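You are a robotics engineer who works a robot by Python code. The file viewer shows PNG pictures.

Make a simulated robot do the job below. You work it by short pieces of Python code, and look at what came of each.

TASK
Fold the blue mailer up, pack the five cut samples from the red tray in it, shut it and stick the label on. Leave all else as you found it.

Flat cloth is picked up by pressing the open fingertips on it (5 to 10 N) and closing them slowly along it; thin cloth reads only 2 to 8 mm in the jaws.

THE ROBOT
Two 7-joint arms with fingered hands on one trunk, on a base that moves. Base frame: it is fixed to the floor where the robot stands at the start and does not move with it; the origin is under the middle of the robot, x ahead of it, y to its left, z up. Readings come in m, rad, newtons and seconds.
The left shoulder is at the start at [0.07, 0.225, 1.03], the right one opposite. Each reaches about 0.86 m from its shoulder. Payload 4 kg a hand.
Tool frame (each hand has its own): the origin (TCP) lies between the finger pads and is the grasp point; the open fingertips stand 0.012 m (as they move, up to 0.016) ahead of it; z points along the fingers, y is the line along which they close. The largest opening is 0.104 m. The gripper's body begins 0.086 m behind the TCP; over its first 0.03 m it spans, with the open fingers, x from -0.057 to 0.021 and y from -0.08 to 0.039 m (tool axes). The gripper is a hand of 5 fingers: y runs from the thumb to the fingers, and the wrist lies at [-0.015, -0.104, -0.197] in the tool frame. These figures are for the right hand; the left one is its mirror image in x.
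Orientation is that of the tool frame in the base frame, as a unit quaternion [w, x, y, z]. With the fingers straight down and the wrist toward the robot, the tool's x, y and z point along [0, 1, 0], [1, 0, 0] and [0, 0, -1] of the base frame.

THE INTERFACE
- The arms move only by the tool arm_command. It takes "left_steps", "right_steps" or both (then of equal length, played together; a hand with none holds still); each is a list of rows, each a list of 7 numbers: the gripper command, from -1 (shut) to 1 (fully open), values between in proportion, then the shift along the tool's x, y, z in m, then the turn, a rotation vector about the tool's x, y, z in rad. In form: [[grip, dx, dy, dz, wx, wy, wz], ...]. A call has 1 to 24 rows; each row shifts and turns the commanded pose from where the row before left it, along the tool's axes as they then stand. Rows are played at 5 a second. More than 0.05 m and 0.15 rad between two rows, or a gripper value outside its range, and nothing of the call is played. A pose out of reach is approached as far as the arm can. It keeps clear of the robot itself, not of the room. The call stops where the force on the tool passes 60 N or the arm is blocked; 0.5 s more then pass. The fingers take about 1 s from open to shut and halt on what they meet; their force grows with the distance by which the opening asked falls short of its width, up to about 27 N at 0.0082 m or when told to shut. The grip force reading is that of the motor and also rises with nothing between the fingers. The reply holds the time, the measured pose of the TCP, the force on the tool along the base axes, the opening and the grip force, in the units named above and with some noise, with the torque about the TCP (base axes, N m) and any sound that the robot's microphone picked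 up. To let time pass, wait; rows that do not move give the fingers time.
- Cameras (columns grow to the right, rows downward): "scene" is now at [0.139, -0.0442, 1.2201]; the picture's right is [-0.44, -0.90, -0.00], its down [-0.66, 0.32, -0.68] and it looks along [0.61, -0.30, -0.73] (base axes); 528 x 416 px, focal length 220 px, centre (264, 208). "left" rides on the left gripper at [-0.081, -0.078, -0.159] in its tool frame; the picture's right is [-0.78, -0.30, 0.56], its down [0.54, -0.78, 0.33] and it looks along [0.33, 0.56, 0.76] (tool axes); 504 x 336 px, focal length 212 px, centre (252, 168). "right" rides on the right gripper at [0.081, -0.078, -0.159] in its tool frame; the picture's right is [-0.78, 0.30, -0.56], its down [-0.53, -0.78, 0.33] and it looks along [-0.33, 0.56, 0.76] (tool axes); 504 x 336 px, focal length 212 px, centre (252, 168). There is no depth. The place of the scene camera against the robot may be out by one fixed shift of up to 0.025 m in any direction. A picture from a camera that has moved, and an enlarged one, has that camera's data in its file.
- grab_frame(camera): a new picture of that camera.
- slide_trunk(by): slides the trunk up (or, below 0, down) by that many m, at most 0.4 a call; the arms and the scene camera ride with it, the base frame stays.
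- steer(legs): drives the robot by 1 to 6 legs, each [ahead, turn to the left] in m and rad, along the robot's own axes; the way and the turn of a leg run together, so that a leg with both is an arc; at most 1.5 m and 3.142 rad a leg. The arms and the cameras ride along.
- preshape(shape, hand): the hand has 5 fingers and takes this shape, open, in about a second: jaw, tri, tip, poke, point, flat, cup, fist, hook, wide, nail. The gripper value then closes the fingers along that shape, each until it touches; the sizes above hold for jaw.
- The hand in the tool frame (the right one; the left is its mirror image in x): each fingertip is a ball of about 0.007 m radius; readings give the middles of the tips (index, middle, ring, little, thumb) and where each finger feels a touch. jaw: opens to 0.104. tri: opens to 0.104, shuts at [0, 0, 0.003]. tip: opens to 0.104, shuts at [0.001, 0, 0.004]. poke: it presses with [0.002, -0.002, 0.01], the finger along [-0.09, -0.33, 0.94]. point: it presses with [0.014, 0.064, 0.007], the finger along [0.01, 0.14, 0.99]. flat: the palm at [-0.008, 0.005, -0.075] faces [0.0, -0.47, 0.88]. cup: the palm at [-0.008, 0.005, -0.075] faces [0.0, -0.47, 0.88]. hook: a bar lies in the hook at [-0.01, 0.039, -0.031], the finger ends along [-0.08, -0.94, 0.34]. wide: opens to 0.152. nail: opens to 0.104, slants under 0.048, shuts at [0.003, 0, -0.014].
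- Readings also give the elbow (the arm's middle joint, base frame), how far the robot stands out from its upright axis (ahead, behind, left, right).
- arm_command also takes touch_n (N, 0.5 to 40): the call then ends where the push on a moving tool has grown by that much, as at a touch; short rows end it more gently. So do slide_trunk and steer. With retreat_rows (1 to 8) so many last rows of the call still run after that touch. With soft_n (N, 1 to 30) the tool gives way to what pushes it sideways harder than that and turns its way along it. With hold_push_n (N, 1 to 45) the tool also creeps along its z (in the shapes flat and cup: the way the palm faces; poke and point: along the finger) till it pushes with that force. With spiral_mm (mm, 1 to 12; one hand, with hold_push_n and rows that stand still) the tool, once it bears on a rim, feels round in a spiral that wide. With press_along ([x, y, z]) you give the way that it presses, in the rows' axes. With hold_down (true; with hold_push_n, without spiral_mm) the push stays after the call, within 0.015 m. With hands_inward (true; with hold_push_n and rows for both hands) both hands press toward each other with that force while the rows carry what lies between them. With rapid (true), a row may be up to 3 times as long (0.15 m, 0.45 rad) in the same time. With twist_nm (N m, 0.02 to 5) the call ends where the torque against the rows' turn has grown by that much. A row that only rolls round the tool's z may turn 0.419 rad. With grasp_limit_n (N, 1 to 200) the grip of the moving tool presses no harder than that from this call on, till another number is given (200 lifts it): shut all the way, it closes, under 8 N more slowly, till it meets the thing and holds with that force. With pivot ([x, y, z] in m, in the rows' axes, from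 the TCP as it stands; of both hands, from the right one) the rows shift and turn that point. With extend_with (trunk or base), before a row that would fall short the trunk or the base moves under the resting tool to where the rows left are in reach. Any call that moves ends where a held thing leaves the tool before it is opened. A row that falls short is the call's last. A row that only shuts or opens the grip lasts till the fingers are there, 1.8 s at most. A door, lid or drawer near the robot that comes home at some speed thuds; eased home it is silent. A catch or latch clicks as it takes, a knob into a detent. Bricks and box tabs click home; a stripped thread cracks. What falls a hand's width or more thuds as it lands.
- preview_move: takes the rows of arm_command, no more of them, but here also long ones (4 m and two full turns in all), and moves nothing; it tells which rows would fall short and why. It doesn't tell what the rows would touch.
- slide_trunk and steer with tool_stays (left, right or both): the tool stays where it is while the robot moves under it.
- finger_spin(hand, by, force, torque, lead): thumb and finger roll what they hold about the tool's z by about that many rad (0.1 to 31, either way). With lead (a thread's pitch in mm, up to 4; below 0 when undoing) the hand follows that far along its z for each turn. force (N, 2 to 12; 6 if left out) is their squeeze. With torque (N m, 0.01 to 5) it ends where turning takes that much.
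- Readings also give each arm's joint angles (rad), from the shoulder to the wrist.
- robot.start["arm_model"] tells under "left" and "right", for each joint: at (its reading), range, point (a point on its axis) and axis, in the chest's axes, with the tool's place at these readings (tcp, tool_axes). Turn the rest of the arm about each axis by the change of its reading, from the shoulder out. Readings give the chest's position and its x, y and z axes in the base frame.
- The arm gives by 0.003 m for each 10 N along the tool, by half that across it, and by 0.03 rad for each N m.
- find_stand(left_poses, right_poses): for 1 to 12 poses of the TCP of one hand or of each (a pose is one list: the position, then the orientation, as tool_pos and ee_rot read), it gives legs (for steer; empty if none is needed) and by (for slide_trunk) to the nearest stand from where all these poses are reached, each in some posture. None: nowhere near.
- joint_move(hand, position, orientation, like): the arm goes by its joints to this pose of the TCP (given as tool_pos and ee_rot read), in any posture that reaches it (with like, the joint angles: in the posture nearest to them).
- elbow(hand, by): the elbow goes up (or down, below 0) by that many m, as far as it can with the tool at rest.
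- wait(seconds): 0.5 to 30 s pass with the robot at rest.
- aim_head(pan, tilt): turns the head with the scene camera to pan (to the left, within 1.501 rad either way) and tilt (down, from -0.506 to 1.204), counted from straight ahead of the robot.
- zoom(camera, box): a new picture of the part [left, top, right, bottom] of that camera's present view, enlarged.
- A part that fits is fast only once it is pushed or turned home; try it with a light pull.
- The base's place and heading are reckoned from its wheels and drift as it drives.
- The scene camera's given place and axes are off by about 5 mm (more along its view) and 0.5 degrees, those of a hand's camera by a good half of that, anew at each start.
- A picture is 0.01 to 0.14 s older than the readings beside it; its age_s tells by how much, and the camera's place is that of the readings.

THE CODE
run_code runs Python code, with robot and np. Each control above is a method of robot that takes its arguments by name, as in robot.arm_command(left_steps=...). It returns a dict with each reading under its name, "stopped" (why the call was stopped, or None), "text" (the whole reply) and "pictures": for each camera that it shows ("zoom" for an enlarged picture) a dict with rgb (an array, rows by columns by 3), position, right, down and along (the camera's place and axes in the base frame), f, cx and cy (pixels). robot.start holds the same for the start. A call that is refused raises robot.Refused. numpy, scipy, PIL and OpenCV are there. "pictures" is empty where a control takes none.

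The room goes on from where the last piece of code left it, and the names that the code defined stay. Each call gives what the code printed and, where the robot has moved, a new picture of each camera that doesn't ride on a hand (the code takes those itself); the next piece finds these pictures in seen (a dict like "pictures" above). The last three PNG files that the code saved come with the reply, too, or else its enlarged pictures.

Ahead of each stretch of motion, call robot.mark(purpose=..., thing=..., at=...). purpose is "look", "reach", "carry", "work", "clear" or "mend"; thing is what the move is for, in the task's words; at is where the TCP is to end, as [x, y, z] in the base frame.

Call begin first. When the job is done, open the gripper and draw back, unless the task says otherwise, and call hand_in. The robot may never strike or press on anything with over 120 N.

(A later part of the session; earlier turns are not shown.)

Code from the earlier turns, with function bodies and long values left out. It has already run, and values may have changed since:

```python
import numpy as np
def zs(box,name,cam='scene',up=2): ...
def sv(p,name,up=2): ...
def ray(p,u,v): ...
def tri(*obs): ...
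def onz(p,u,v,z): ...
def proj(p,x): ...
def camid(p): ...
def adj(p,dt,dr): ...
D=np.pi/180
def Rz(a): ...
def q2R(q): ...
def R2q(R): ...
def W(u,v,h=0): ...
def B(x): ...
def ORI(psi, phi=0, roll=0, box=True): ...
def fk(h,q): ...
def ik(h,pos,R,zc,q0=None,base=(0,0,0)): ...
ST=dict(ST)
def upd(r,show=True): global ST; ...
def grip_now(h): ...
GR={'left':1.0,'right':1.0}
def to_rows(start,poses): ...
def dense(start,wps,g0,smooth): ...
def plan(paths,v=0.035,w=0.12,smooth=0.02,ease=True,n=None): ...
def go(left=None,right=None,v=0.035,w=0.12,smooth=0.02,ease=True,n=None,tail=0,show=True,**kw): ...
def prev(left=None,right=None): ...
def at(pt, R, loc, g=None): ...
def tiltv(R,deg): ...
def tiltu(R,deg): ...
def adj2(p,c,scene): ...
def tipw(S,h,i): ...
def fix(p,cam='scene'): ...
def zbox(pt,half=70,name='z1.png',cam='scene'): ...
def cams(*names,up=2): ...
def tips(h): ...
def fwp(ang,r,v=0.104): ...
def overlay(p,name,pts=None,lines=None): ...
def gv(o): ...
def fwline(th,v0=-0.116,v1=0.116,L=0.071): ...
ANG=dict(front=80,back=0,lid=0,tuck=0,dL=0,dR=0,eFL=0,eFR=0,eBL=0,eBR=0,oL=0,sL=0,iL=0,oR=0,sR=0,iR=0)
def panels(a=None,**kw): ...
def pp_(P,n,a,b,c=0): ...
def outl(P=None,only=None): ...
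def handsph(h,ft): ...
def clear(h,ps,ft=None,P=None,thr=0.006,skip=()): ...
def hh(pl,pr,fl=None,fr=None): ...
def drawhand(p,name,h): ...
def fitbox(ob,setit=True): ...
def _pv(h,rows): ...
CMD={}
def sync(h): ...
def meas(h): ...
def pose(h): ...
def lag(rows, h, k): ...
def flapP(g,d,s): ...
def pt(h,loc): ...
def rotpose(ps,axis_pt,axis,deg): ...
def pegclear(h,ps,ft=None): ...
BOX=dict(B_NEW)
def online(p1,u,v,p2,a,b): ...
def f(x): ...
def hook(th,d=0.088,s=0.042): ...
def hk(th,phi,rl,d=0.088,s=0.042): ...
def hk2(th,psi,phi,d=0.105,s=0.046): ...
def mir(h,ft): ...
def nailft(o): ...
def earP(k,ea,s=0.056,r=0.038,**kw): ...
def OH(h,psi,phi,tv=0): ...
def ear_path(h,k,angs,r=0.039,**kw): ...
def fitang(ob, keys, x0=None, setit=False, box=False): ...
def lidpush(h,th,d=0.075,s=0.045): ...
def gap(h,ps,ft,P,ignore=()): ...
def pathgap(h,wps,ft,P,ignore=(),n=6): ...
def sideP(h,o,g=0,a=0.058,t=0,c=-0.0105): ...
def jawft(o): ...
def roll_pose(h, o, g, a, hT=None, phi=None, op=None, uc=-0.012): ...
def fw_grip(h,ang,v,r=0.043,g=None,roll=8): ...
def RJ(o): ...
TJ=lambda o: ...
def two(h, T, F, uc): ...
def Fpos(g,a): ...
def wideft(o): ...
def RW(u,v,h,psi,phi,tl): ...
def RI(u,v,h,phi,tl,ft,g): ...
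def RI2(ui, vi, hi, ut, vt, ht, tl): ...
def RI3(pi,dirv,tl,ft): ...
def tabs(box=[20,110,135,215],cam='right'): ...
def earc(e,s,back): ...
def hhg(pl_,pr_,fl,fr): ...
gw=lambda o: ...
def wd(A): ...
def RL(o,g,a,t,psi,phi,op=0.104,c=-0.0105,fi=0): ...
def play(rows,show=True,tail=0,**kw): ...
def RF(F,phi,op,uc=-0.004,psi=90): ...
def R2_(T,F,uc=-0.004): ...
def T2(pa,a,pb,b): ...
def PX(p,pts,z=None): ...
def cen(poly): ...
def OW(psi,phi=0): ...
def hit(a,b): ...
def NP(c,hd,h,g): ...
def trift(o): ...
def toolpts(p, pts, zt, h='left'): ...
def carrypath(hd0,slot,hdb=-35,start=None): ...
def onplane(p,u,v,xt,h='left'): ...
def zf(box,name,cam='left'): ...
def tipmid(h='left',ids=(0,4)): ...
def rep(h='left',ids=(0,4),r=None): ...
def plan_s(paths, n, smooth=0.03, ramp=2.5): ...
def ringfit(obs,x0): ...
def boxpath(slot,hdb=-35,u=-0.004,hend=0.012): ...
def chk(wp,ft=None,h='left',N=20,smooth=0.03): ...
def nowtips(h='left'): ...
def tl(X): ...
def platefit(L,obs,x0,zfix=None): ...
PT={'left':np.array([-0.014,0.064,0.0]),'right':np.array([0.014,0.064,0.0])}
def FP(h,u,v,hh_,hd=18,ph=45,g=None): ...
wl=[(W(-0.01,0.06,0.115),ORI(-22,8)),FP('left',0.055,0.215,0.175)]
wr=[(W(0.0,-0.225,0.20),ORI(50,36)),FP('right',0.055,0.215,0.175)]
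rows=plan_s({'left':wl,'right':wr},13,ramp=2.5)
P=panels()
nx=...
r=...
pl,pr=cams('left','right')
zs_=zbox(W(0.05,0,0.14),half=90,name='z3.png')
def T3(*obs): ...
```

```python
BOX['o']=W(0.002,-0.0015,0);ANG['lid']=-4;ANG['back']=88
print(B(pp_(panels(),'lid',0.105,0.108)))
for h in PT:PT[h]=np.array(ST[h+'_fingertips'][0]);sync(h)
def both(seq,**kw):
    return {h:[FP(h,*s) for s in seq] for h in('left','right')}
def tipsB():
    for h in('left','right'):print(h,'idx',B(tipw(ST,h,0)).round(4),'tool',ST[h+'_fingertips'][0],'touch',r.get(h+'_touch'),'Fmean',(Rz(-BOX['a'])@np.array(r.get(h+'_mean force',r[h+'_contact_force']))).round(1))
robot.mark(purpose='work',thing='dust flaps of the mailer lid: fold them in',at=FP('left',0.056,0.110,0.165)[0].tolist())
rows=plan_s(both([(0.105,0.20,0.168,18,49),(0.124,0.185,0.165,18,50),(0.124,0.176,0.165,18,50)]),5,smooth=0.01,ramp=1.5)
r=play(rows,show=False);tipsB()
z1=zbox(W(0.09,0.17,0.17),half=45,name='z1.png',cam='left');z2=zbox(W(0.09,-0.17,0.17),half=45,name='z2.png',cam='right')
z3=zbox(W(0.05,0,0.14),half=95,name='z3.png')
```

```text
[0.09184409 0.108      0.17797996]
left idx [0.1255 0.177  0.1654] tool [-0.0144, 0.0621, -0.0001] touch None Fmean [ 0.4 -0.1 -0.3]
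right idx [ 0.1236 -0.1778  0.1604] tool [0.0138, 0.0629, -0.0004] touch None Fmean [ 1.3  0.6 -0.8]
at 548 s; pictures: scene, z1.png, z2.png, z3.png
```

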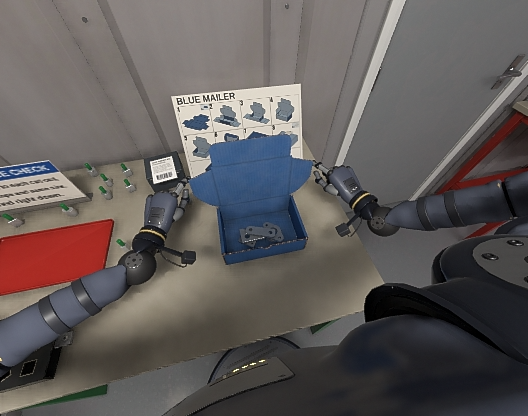

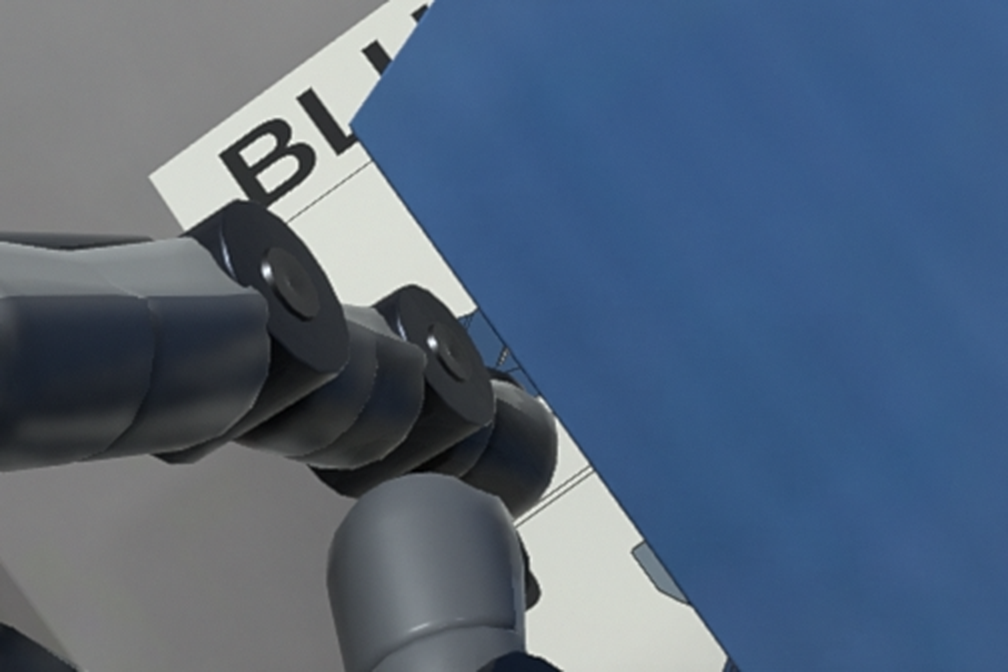

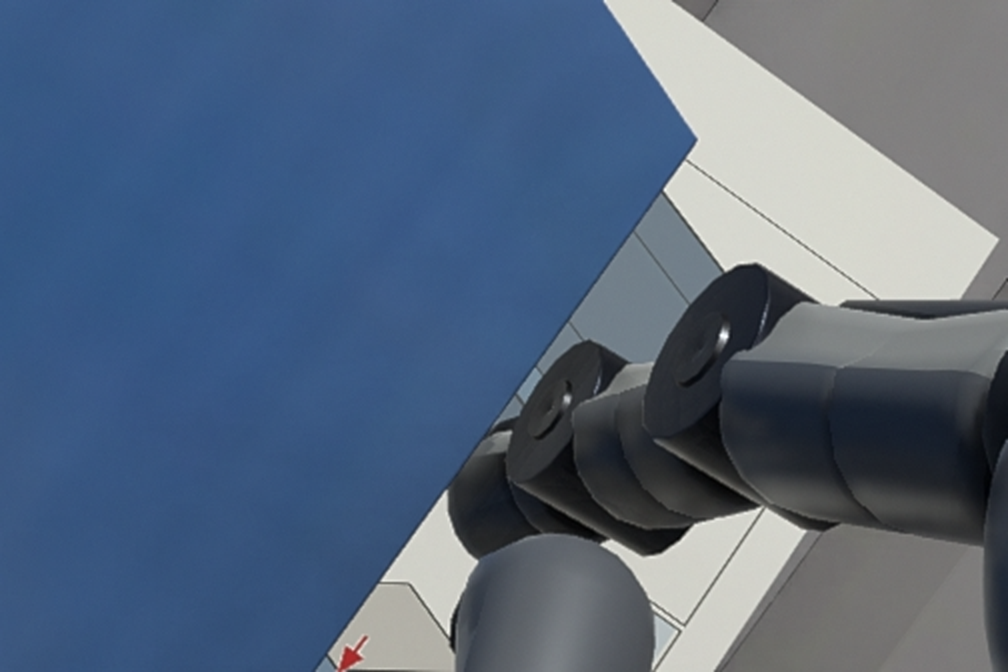

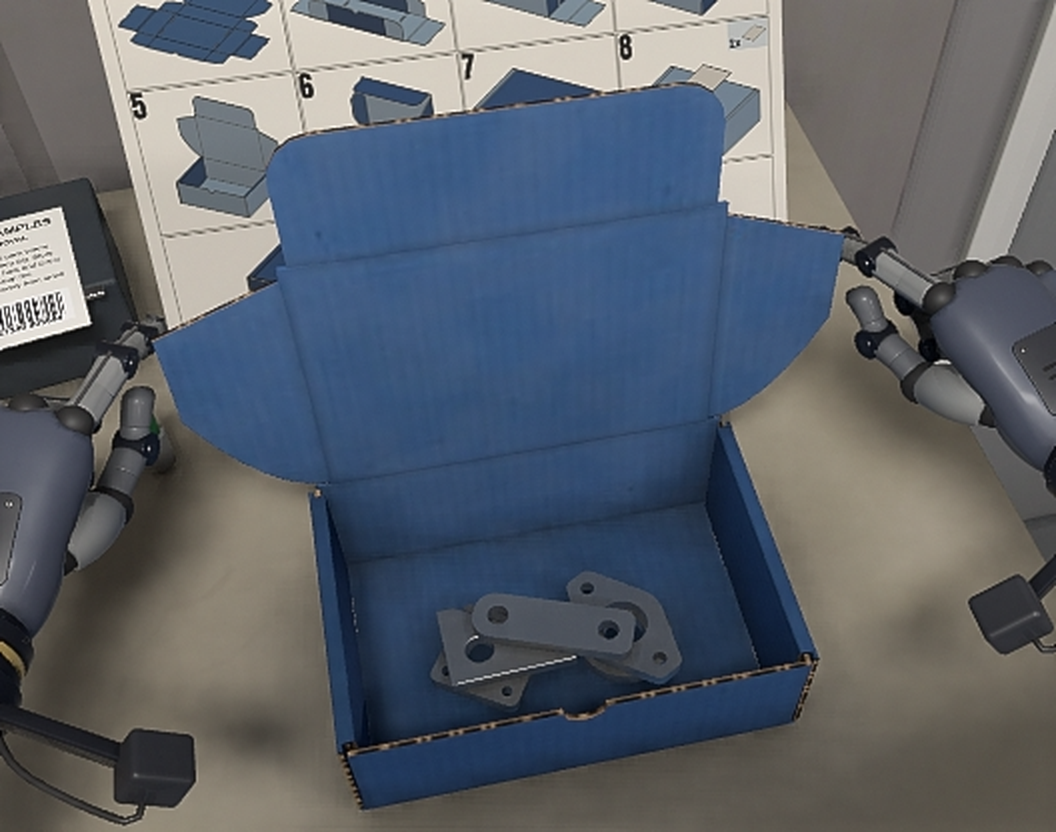

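```python
for h in PT:PT[h]=np.array(ST[h+'_fingertips'][0])
def arc(d,off=0.003):return (0.092-0.0625*np.sin(d*D)+0.031,0.108+0.0625*np.cos(d*D)-off,0.165,18,50)
def steps(paths):return {h:to_rows(pose(h),[(w[0],w[1],GR[h] if len(w)<3 or w[2] is None else w[2]) for w in wps]) for h,wps in paths.items()}
r=play(steps(both([(0.124,0.171,0.165,18,50),(0.120,0.166,0.165,18,50),arc(13),arc(24),arc(34),arc(42)])),show=False,tail=2);print(r['stopped']);tipsB()
pl,pr=cams('left','right')
z3=zbox(W(0.05,0,0.14),half=95,name='z3.png')
```

```text
None
left idx [0.0814 0.1526 0.1669] tool [-0.0149, 0.0638, 0.0003] touch [[-0.0203, 0.0558, -0.0331], None, None, None, [-0.0229, 0.0364, -0.0207]] Fmean [-0.3  4.4  1.1]
right idx [ 0.08   -0.1534  0.1655] tool [0.0146, 0.0632, -0.0003] touch [[0.0203, 0.0545, -0.0317], None, None, None, [0.0239, 0.0364, -0.0204]] Fmean [-0.9 -4.8  1.3]
at 550 s; pictures: scene, left.png, right.png, z3.png
```

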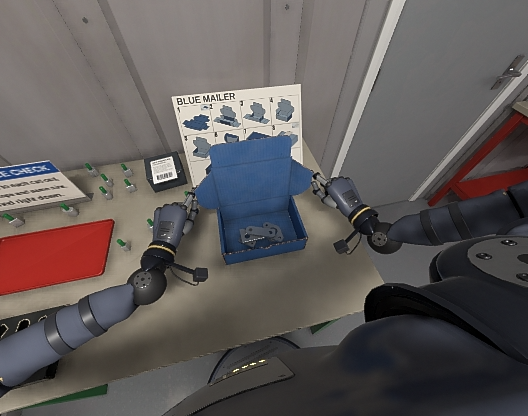

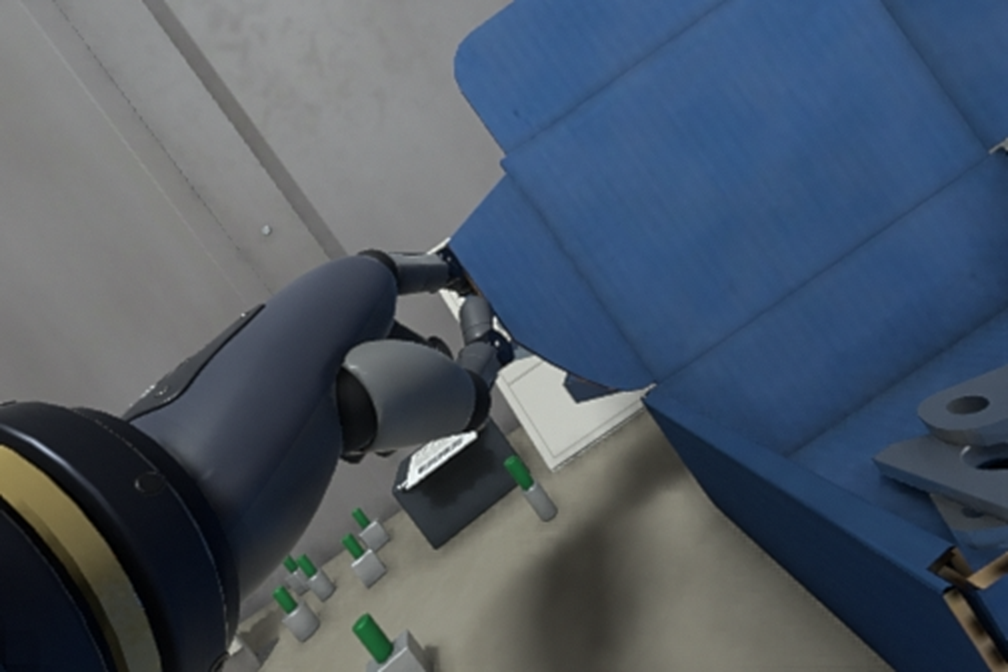

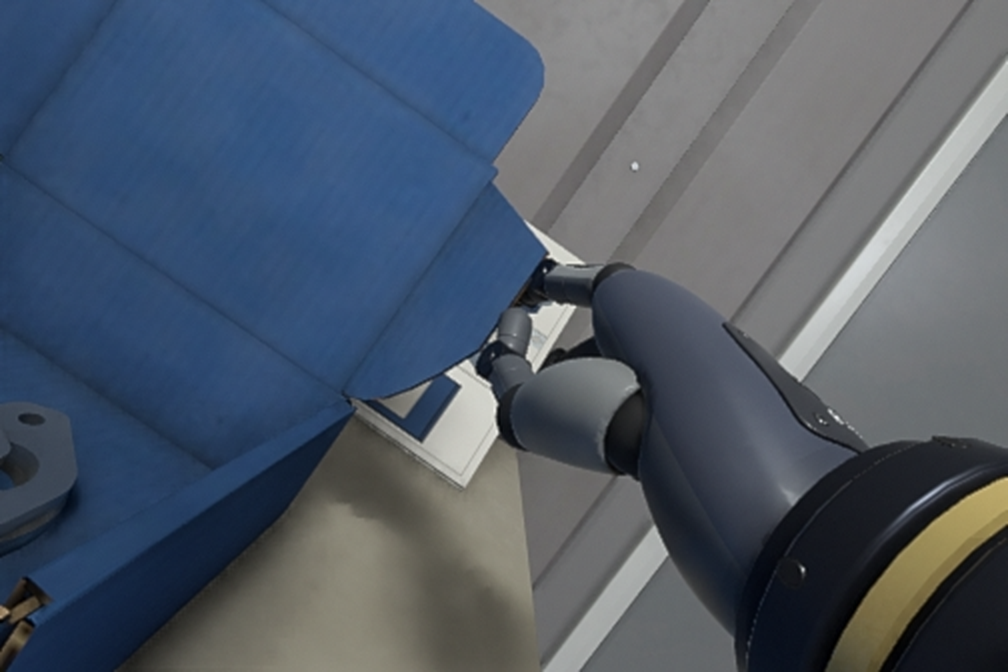

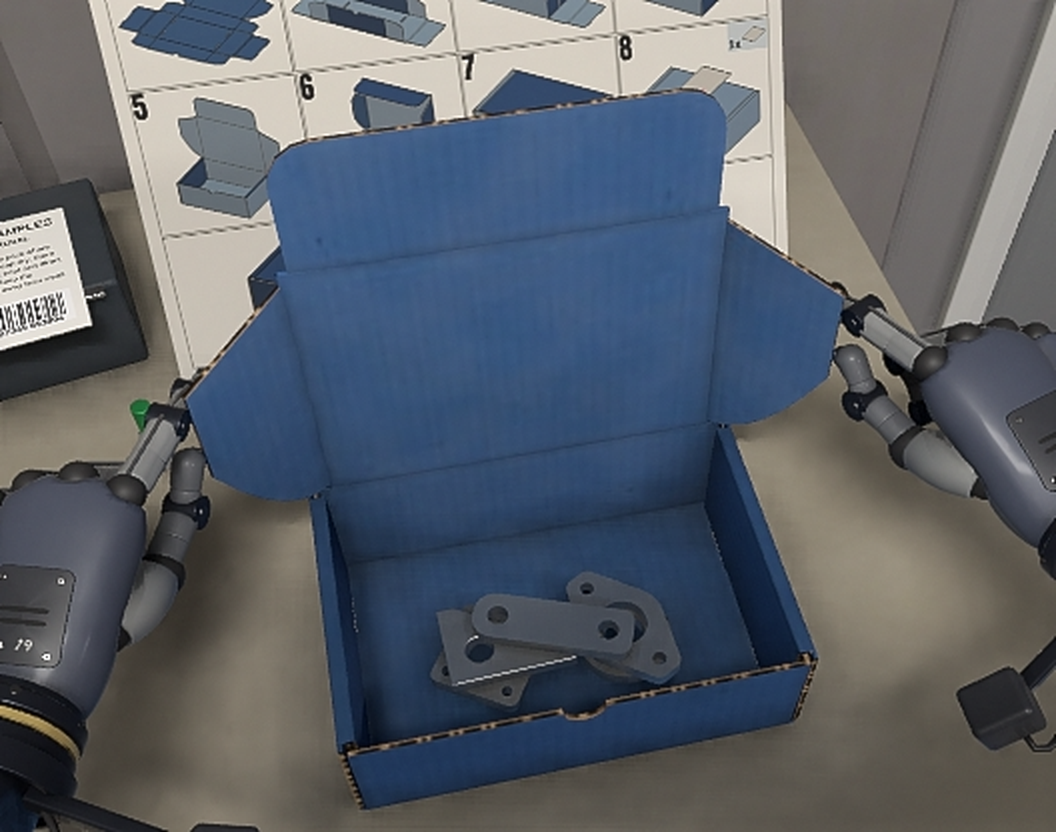

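```python
seq=[arc(52),arc(62),arc(72),(0.060,0.118,0.168,19,50),(0.058,0.113,0.173,20,50),(0.058,0.110,0.180,21,50),(0.058,0.110,0.187,22,50)]
r=play(steps(both(seq)),show=False,tail=2);print(r['stopped']);tipsB()
pl,pr=cams('left','right')
z3=zbox(W(0.05,0,0.14),half=80,name='z3.png')
```

```text
None
left idx [0.0593 0.1107 0.1887] tool [-0.0152, 0.0645, -0.0009] touch [[-0.0194, 0.0687, 0.0057], None, None, None, None] Fmean [ 0.5  3.6 -1.3]
right idx [ 0.0556 -0.1099  0.1859] tool [0.0144, 0.0636, -0.0019] touch [[0.0186, 0.0691, 0.0048], None, None, None, None] Fmean [-0.4 -3.2 -1.1]
at 553 s; pictures: scene, left.png, right.png, z3.png
```

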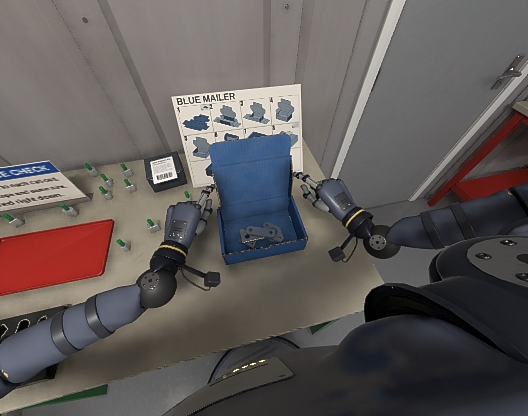

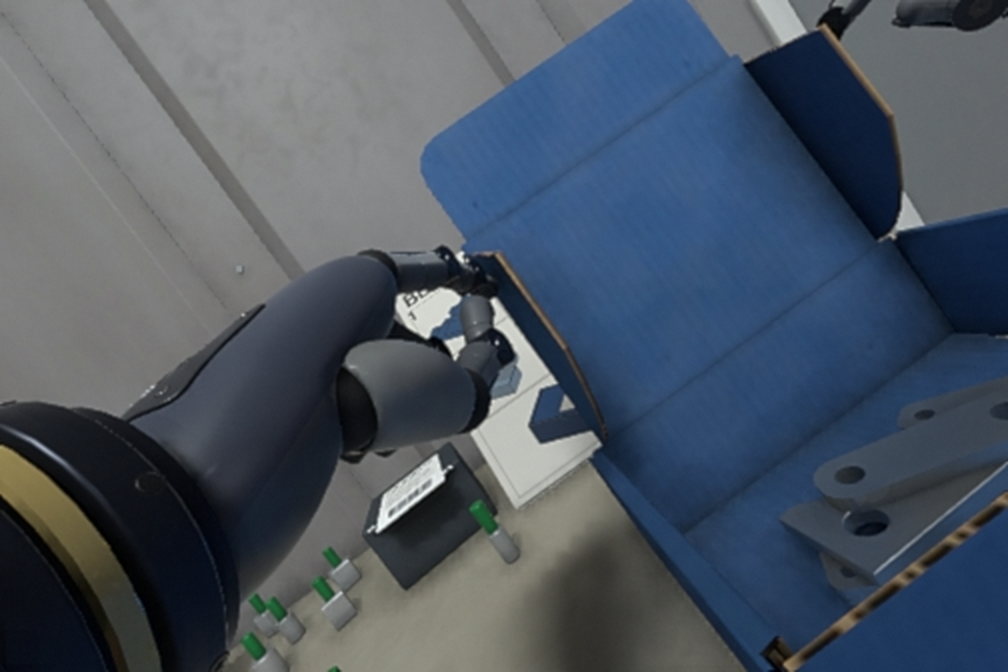

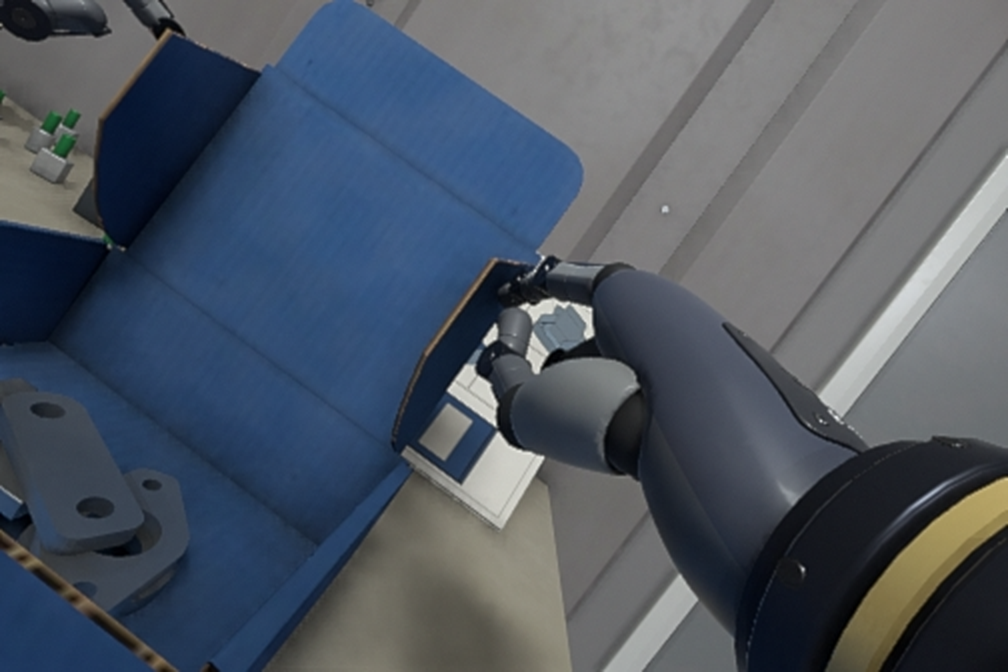

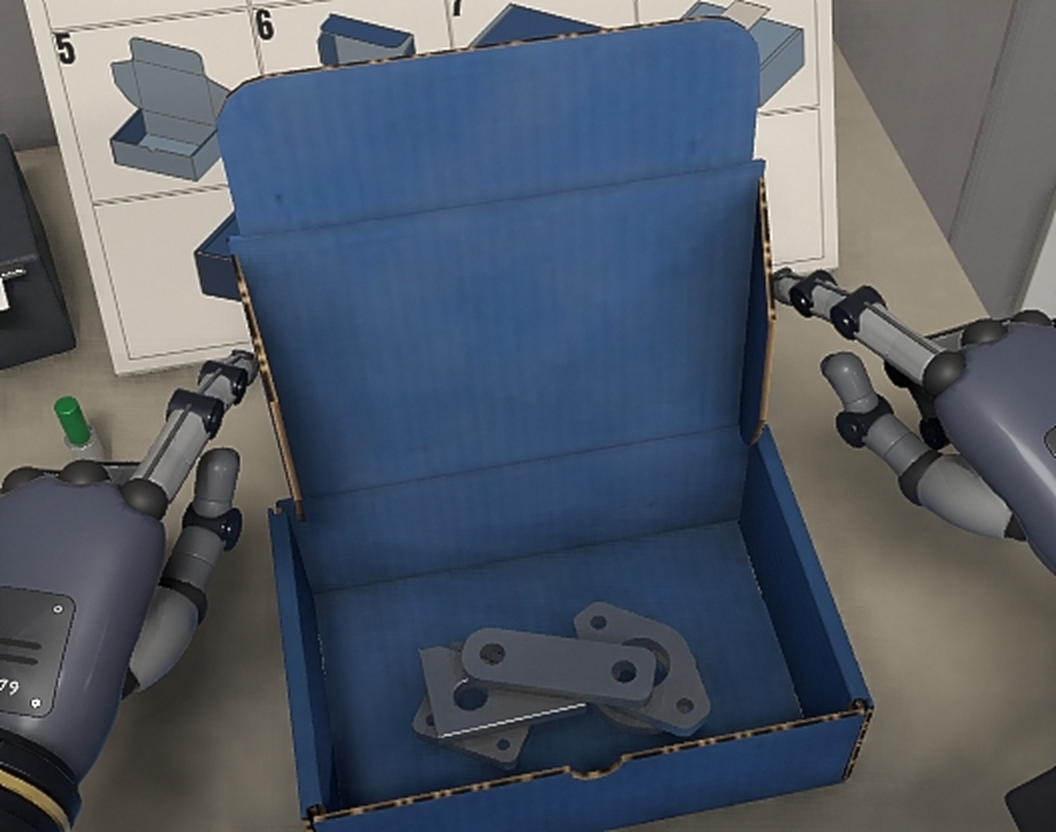

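```python
print('L top',T3((pl,498,253),(pr,170,31)));print('L low',T3((pl,569,348),(pr,101,120)))
print('R top',T3((pr,496,260),(pl,825,27)));print('R low',T3((pr,424,356),(pl,891,113)))
print('lid TL',T3((pl,463,246),(pr,264,66),(z3,231,238)));print('lid TR',T3((pl,739,56),(pr,541,252),(z3,765,160)))
print('hinge L',T3((pl,608,444),(pr,128,251)),'R',T3((pl,880,239),(pr,393,447)))
z1=zf([205,105,295,165],'z1.png','left');z2=zf([210,110,300,170],'z2.png','right')
```

```text
L top (array([0.033 , 0.0977, 0.1983]), array([0.0011, 0.0011]))
L low (array([0.0264, 0.0969, 0.1437]), array([0.0012, 0.0012]))
R top (array([ 0.0353, -0.0982,  0.1977]), array([0.0019, 0.0019]))
R low (array([ 0.029 , -0.0972,  0.1433]), array([0., 0.]))
lid TL (array([0.0978, 0.1049, 0.2199]), array([0.0011, 0.0008, 0.0009]))
lid TR (array([ 0.0976, -0.1086,  0.2208]), array([0.0032, 0.0029, 0.0005]))
hinge L (array([0.0814, 0.1027, 0.0738]), array([0.0023, 0.0023])) R (array([ 0.0774, -0.1046,  0.0767]), array([0.0009, 0.0009]))
at 553 s; pictures: z1.png, z2.png
```

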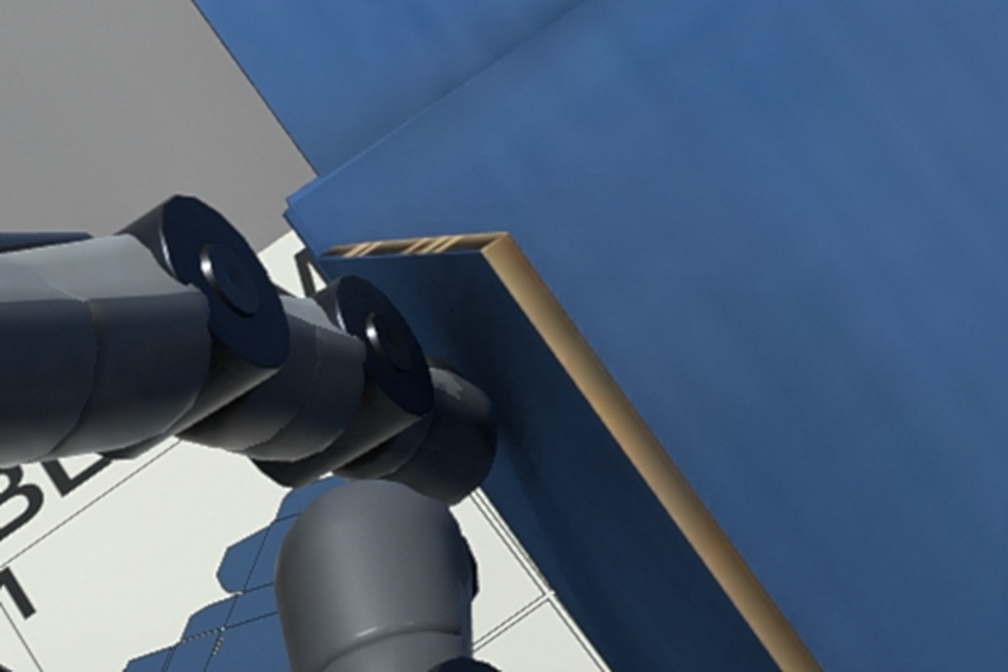

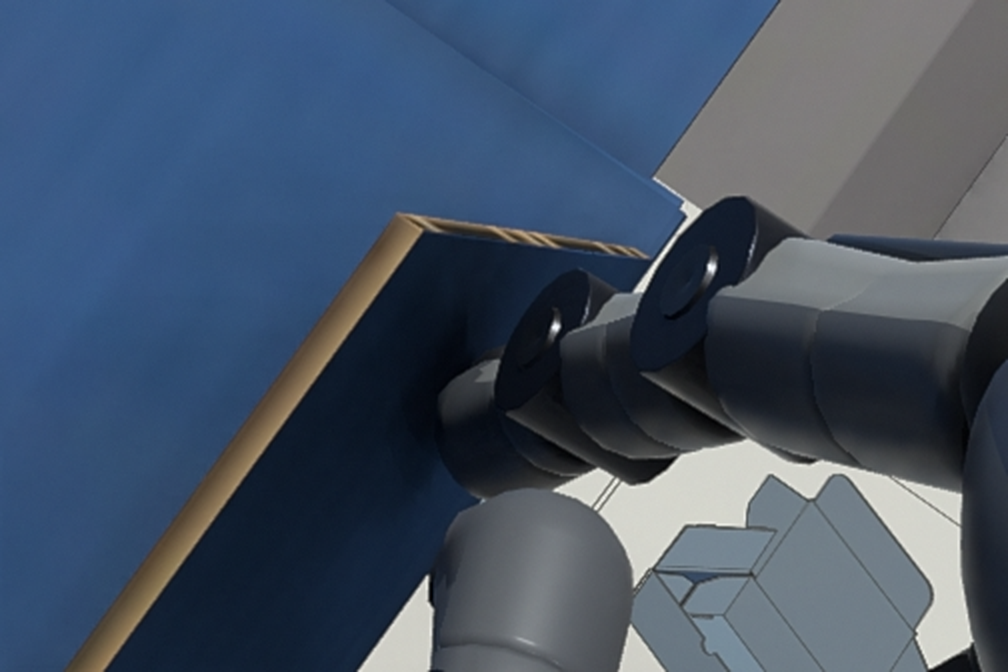

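```python
NL={'left':np.array([-0.0194,0.0689,0.0055]),'right':np.array([0.0188,0.0689,0.005])}
HG=np.array([0.081,0.0736])
C0={h:B(pose(h)[0]+pose(h)[1]@NL[h]) for h in NL};print(C0)
def lidarc(h,a,ph=50,hd=22,dv=0):
    sg=1 if h=='left' else -1;c=C0[h];x,y=c[0]-HG[0],c[2]-HG[1];ca,sa=np.cos(a*D),np.sin(a*D)
    return at(W(HG[0]+x*ca-y*sa,c[1]+sg*dv,HG[1]+x*sa+y*ca),ORI(-sg*hd,ph),NL[h])
robot.mark(purpose='work',thing='mailer lid: swing it down with the dust flaps inside',at=lidarc('left',74,40)[0].tolist())
r=play(steps({h:[lidarc(h,a) for a in(2.5,7,12,16)] for h in NL}),show=False,tail=2);print(r['stopped']);tipsB()
pl,pr=cams('left','right')
z3=zbox(W(0.05,0,0.14),half=80,name='z3.png')
```

```text
{'left': array([0.06415713, 0.10211969, 0.18860949]), 'right': array([ 0.06353829, -0.10236971,  0.18812521])}
None
left idx [0.0285 0.1114 0.179 ] tool [-0.0138, 0.0636, -0.0004] touch [[-0.0194, 0.0677, 0.0046], None, None, None, None] Fmean [0.4 1.4 0.4]
right idx [ 0.0264 -0.109   0.1769] tool [0.0146, 0.062, 0.0001] touch [[0.0181, 0.0667, 0.0059], None, None, None, None] Fmean [ 0.1 -1.6  0.5]
at 554 s; pictures: scene, left.png, right.png, z3.png
```

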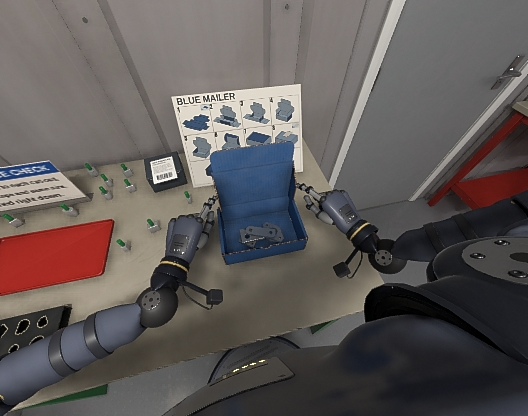

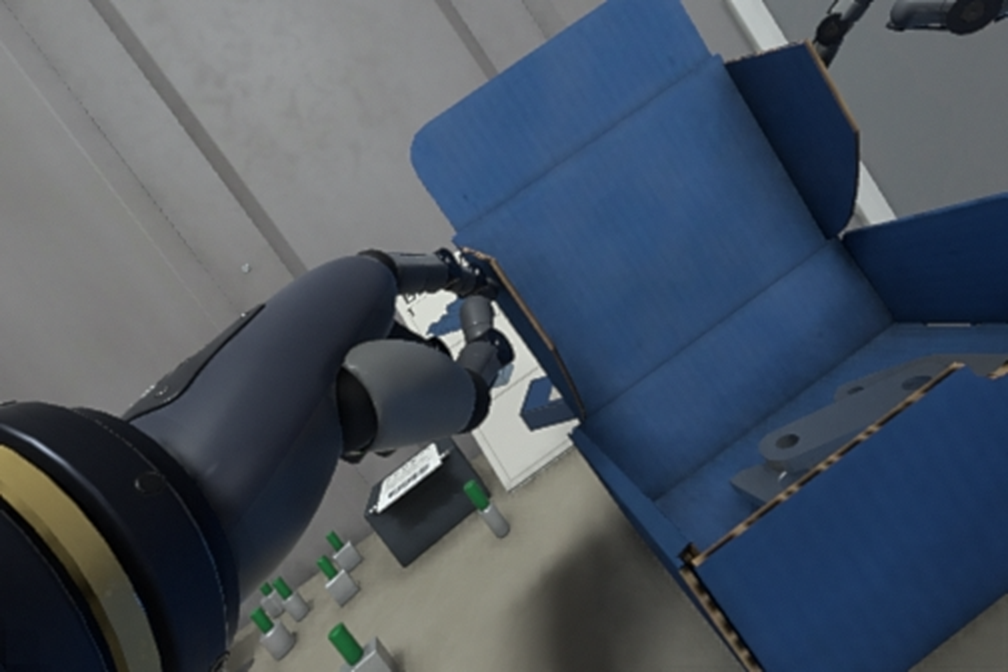

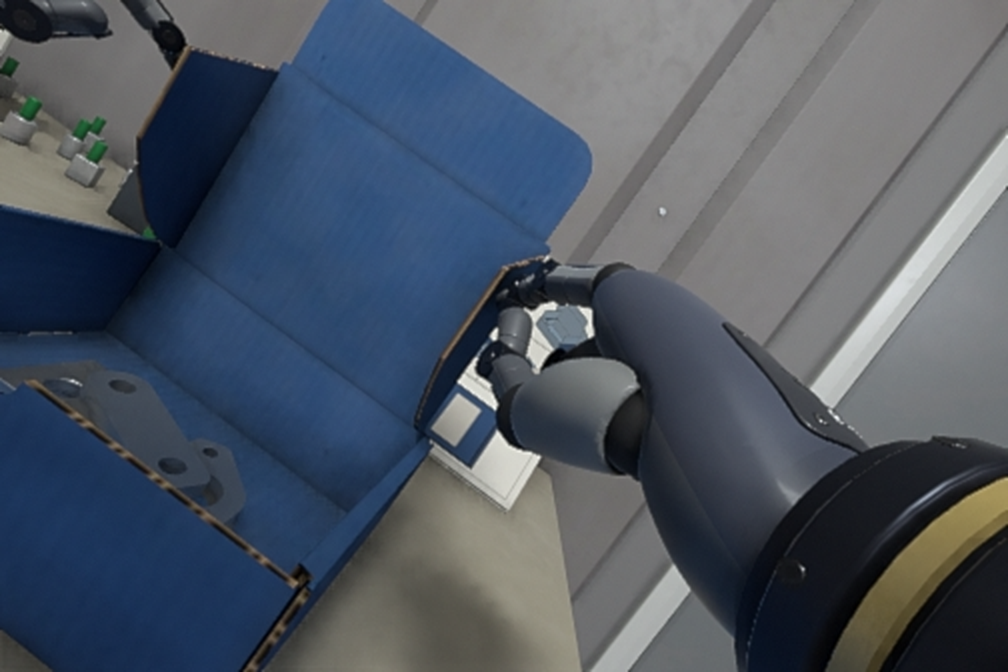

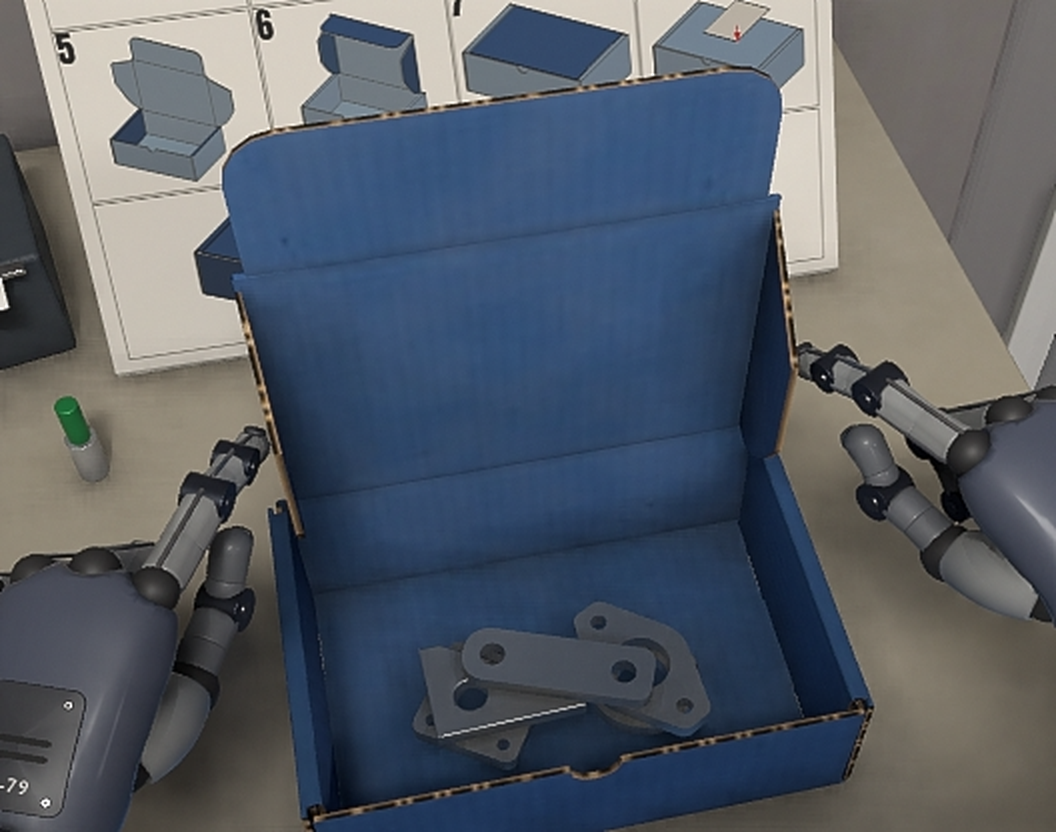

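```python
robot.mark(purpose='mend',thing='dust flaps of the mailer lid',at=at(W(0.082,0.105,0.19),ORI(-22,50),NL['left'])[0].tolist())
def NQ(h,u,v,hh_,hd=22,ph=50):
    sg=1 if h=='left' else -1;return at(W(u,sg*v,hh_),ORI(-sg*hd,ph),NL[h])
seq=[(0.042,0.109,0.183),(0.058,0.113,0.188),(0.073,0.113,0.192),(0.081,0.111,0.194),(0.081,0.108,0.194),(0.081,0.1055,0.194)]
r=play(steps({h:[NQ(h,*s) for s in seq] for h in NL}),show=False,tail=3);print(r['stopped']);tipsB()
pl,pr=cams('left','right')
z3=zbox(W(0.05,0,0.14),half=80,name='z3.png')
```

```text
None
left idx [0.0772 0.1162 0.1931] tool [-0.0119, 0.0619, -0.0005] touch [[-0.0181, 0.0673, 0.006], None, None, None, None] Fmean [ 0.1  3.5 -0.5]
right idx [ 0.0767 -0.1157  0.1916] tool [0.0135, 0.062, 0.0004] touch [[0.0179, 0.0664, 0.0059], None, None, None, None] Fmean [-0.8 -3.2  0. ]
at 557 s; pictures: scene, left.png, right.png, z3.png
```

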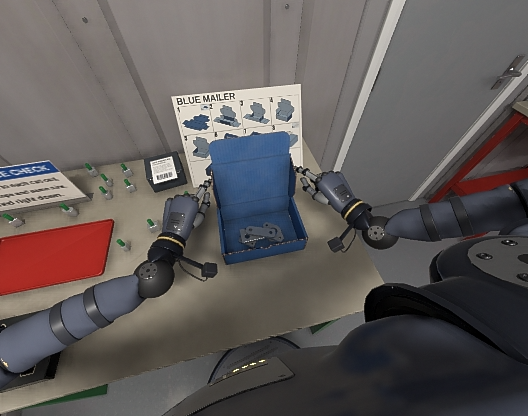

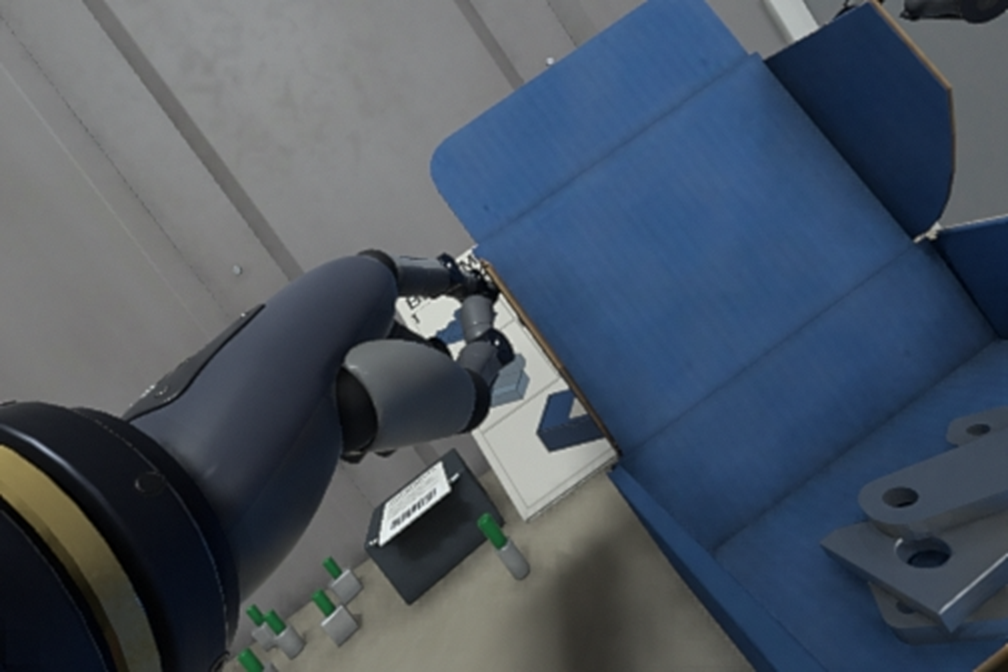

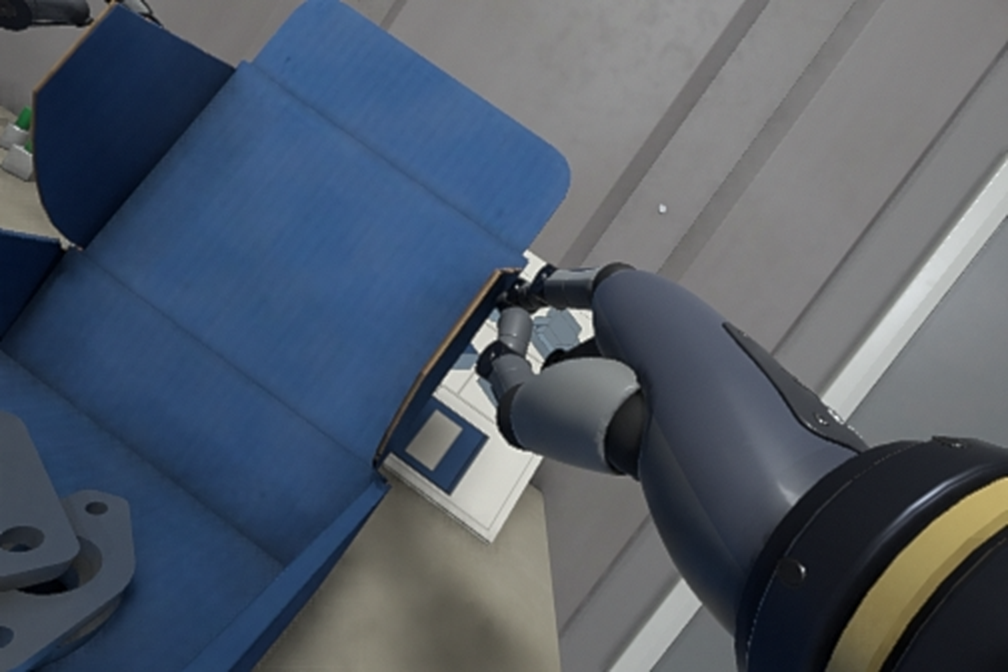

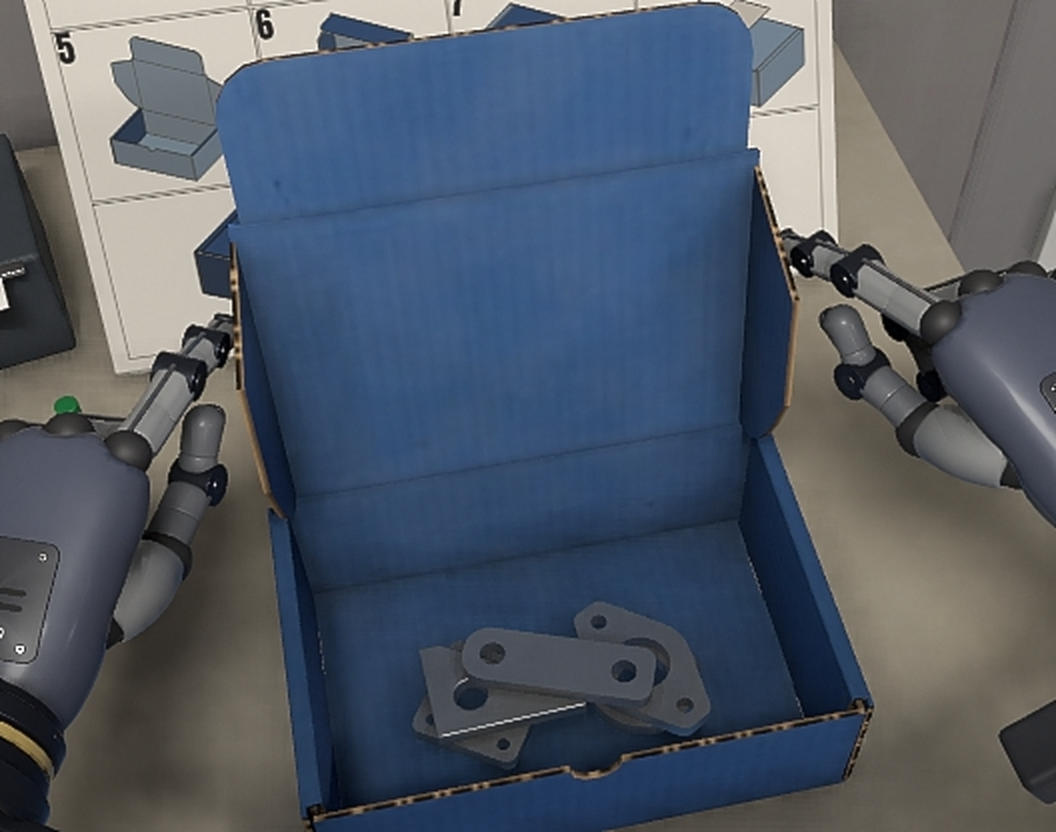

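```python
print('L top',T3((pl,484,260),(pr,113,3)));print('L low',T3((pr,35,93),(z3,262,477)))
print('R top',T3((pr,499,271),(pl,874,0)));print('R low',T3((pr,422,380),(pl,951,90)))
print('lid TL',T3((pl,472,245),(pr,241,61),(z3,229,226)));print('lid TR',T3((pl,757,54),(pr,526,252),(z3,758,149)))
for h in NL:print(h,'nail',B(meas(h)[0]+meas(h)[1]@np.array(r[h+'_touch'][0])).round(4),'cmd',B(pose(h)[0]+pose(h)[1]@NL[h]).round(4))
```

```text
L top (array([0.0392, 0.1096, 0.2008]), array([0.001, 0.001]))
L low (array([0.0359, 0.1122, 0.1466]), array([0.002, 0.002]))
R top (array([ 0.0407, -0.1083,  0.1985]), array([0.0025, 0.0025]))
R low (array([ 0.0338, -0.1088,  0.1425]), array([0.0004, 0.0004]))
lid TL (array([0.105 , 0.1048, 0.2196]), array([0.0013, 0.0007, 0.0011]))
lid TR (array([ 0.1056, -0.1071,  0.2193]), array([0.0043, 0.0038, 0.0013]))
left nail [0.0828 0.1073 0.1931] cmd [0.081  0.1055 0.194 ]
right nail [ 0.0817 -0.109   0.1915] cmd [ 0.081  -0.1055  0.194 ]
at 557 s; pictures: none, as the robot has not moved
```

```python
seq=[(0.083,0.113,0.194),(0.089,0.1145,0.194),(0.088,0.112,0.194),(0.0875,0.107,0.194),(0.0875,0.1025,0.194)]
r=play(steps({h:[NQ(h,*s) for s in seq] for h in NL}),show=False,tail=3);print(r['stopped']);tipsB()
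for h in NL:print(h,'nail',B(meas(h)[0]+meas(h)[1]@np.array(r[h+'_touch'][0])).round(4))
pl,pr=cams('left','right')
z3=zbox(W(0.05,0,0.14),half=80,name='z3.png')
```

```text
None
left idx [0.0826 0.1139 0.1944] tool [-0.0133, 0.0626, -0.0004] touch [[-0.0165, 0.0696, 0.0044], None, None, None, None] Fmean [-1.   5.3  1. ]
right idx [ 0.0819 -0.114   0.1939] tool [0.0129, 0.0625, -0.0007] touch [[0.0179, 0.0679, 0.0051], None, None, None, None] Fmean [ 0.6 -5.   0.5]
left nail [0.0891 0.1079 0.1968]
right nail [ 0.0875 -0.1064  0.1943]
at 559 s; pictures: scene, left.png, right.png, z3.png
```

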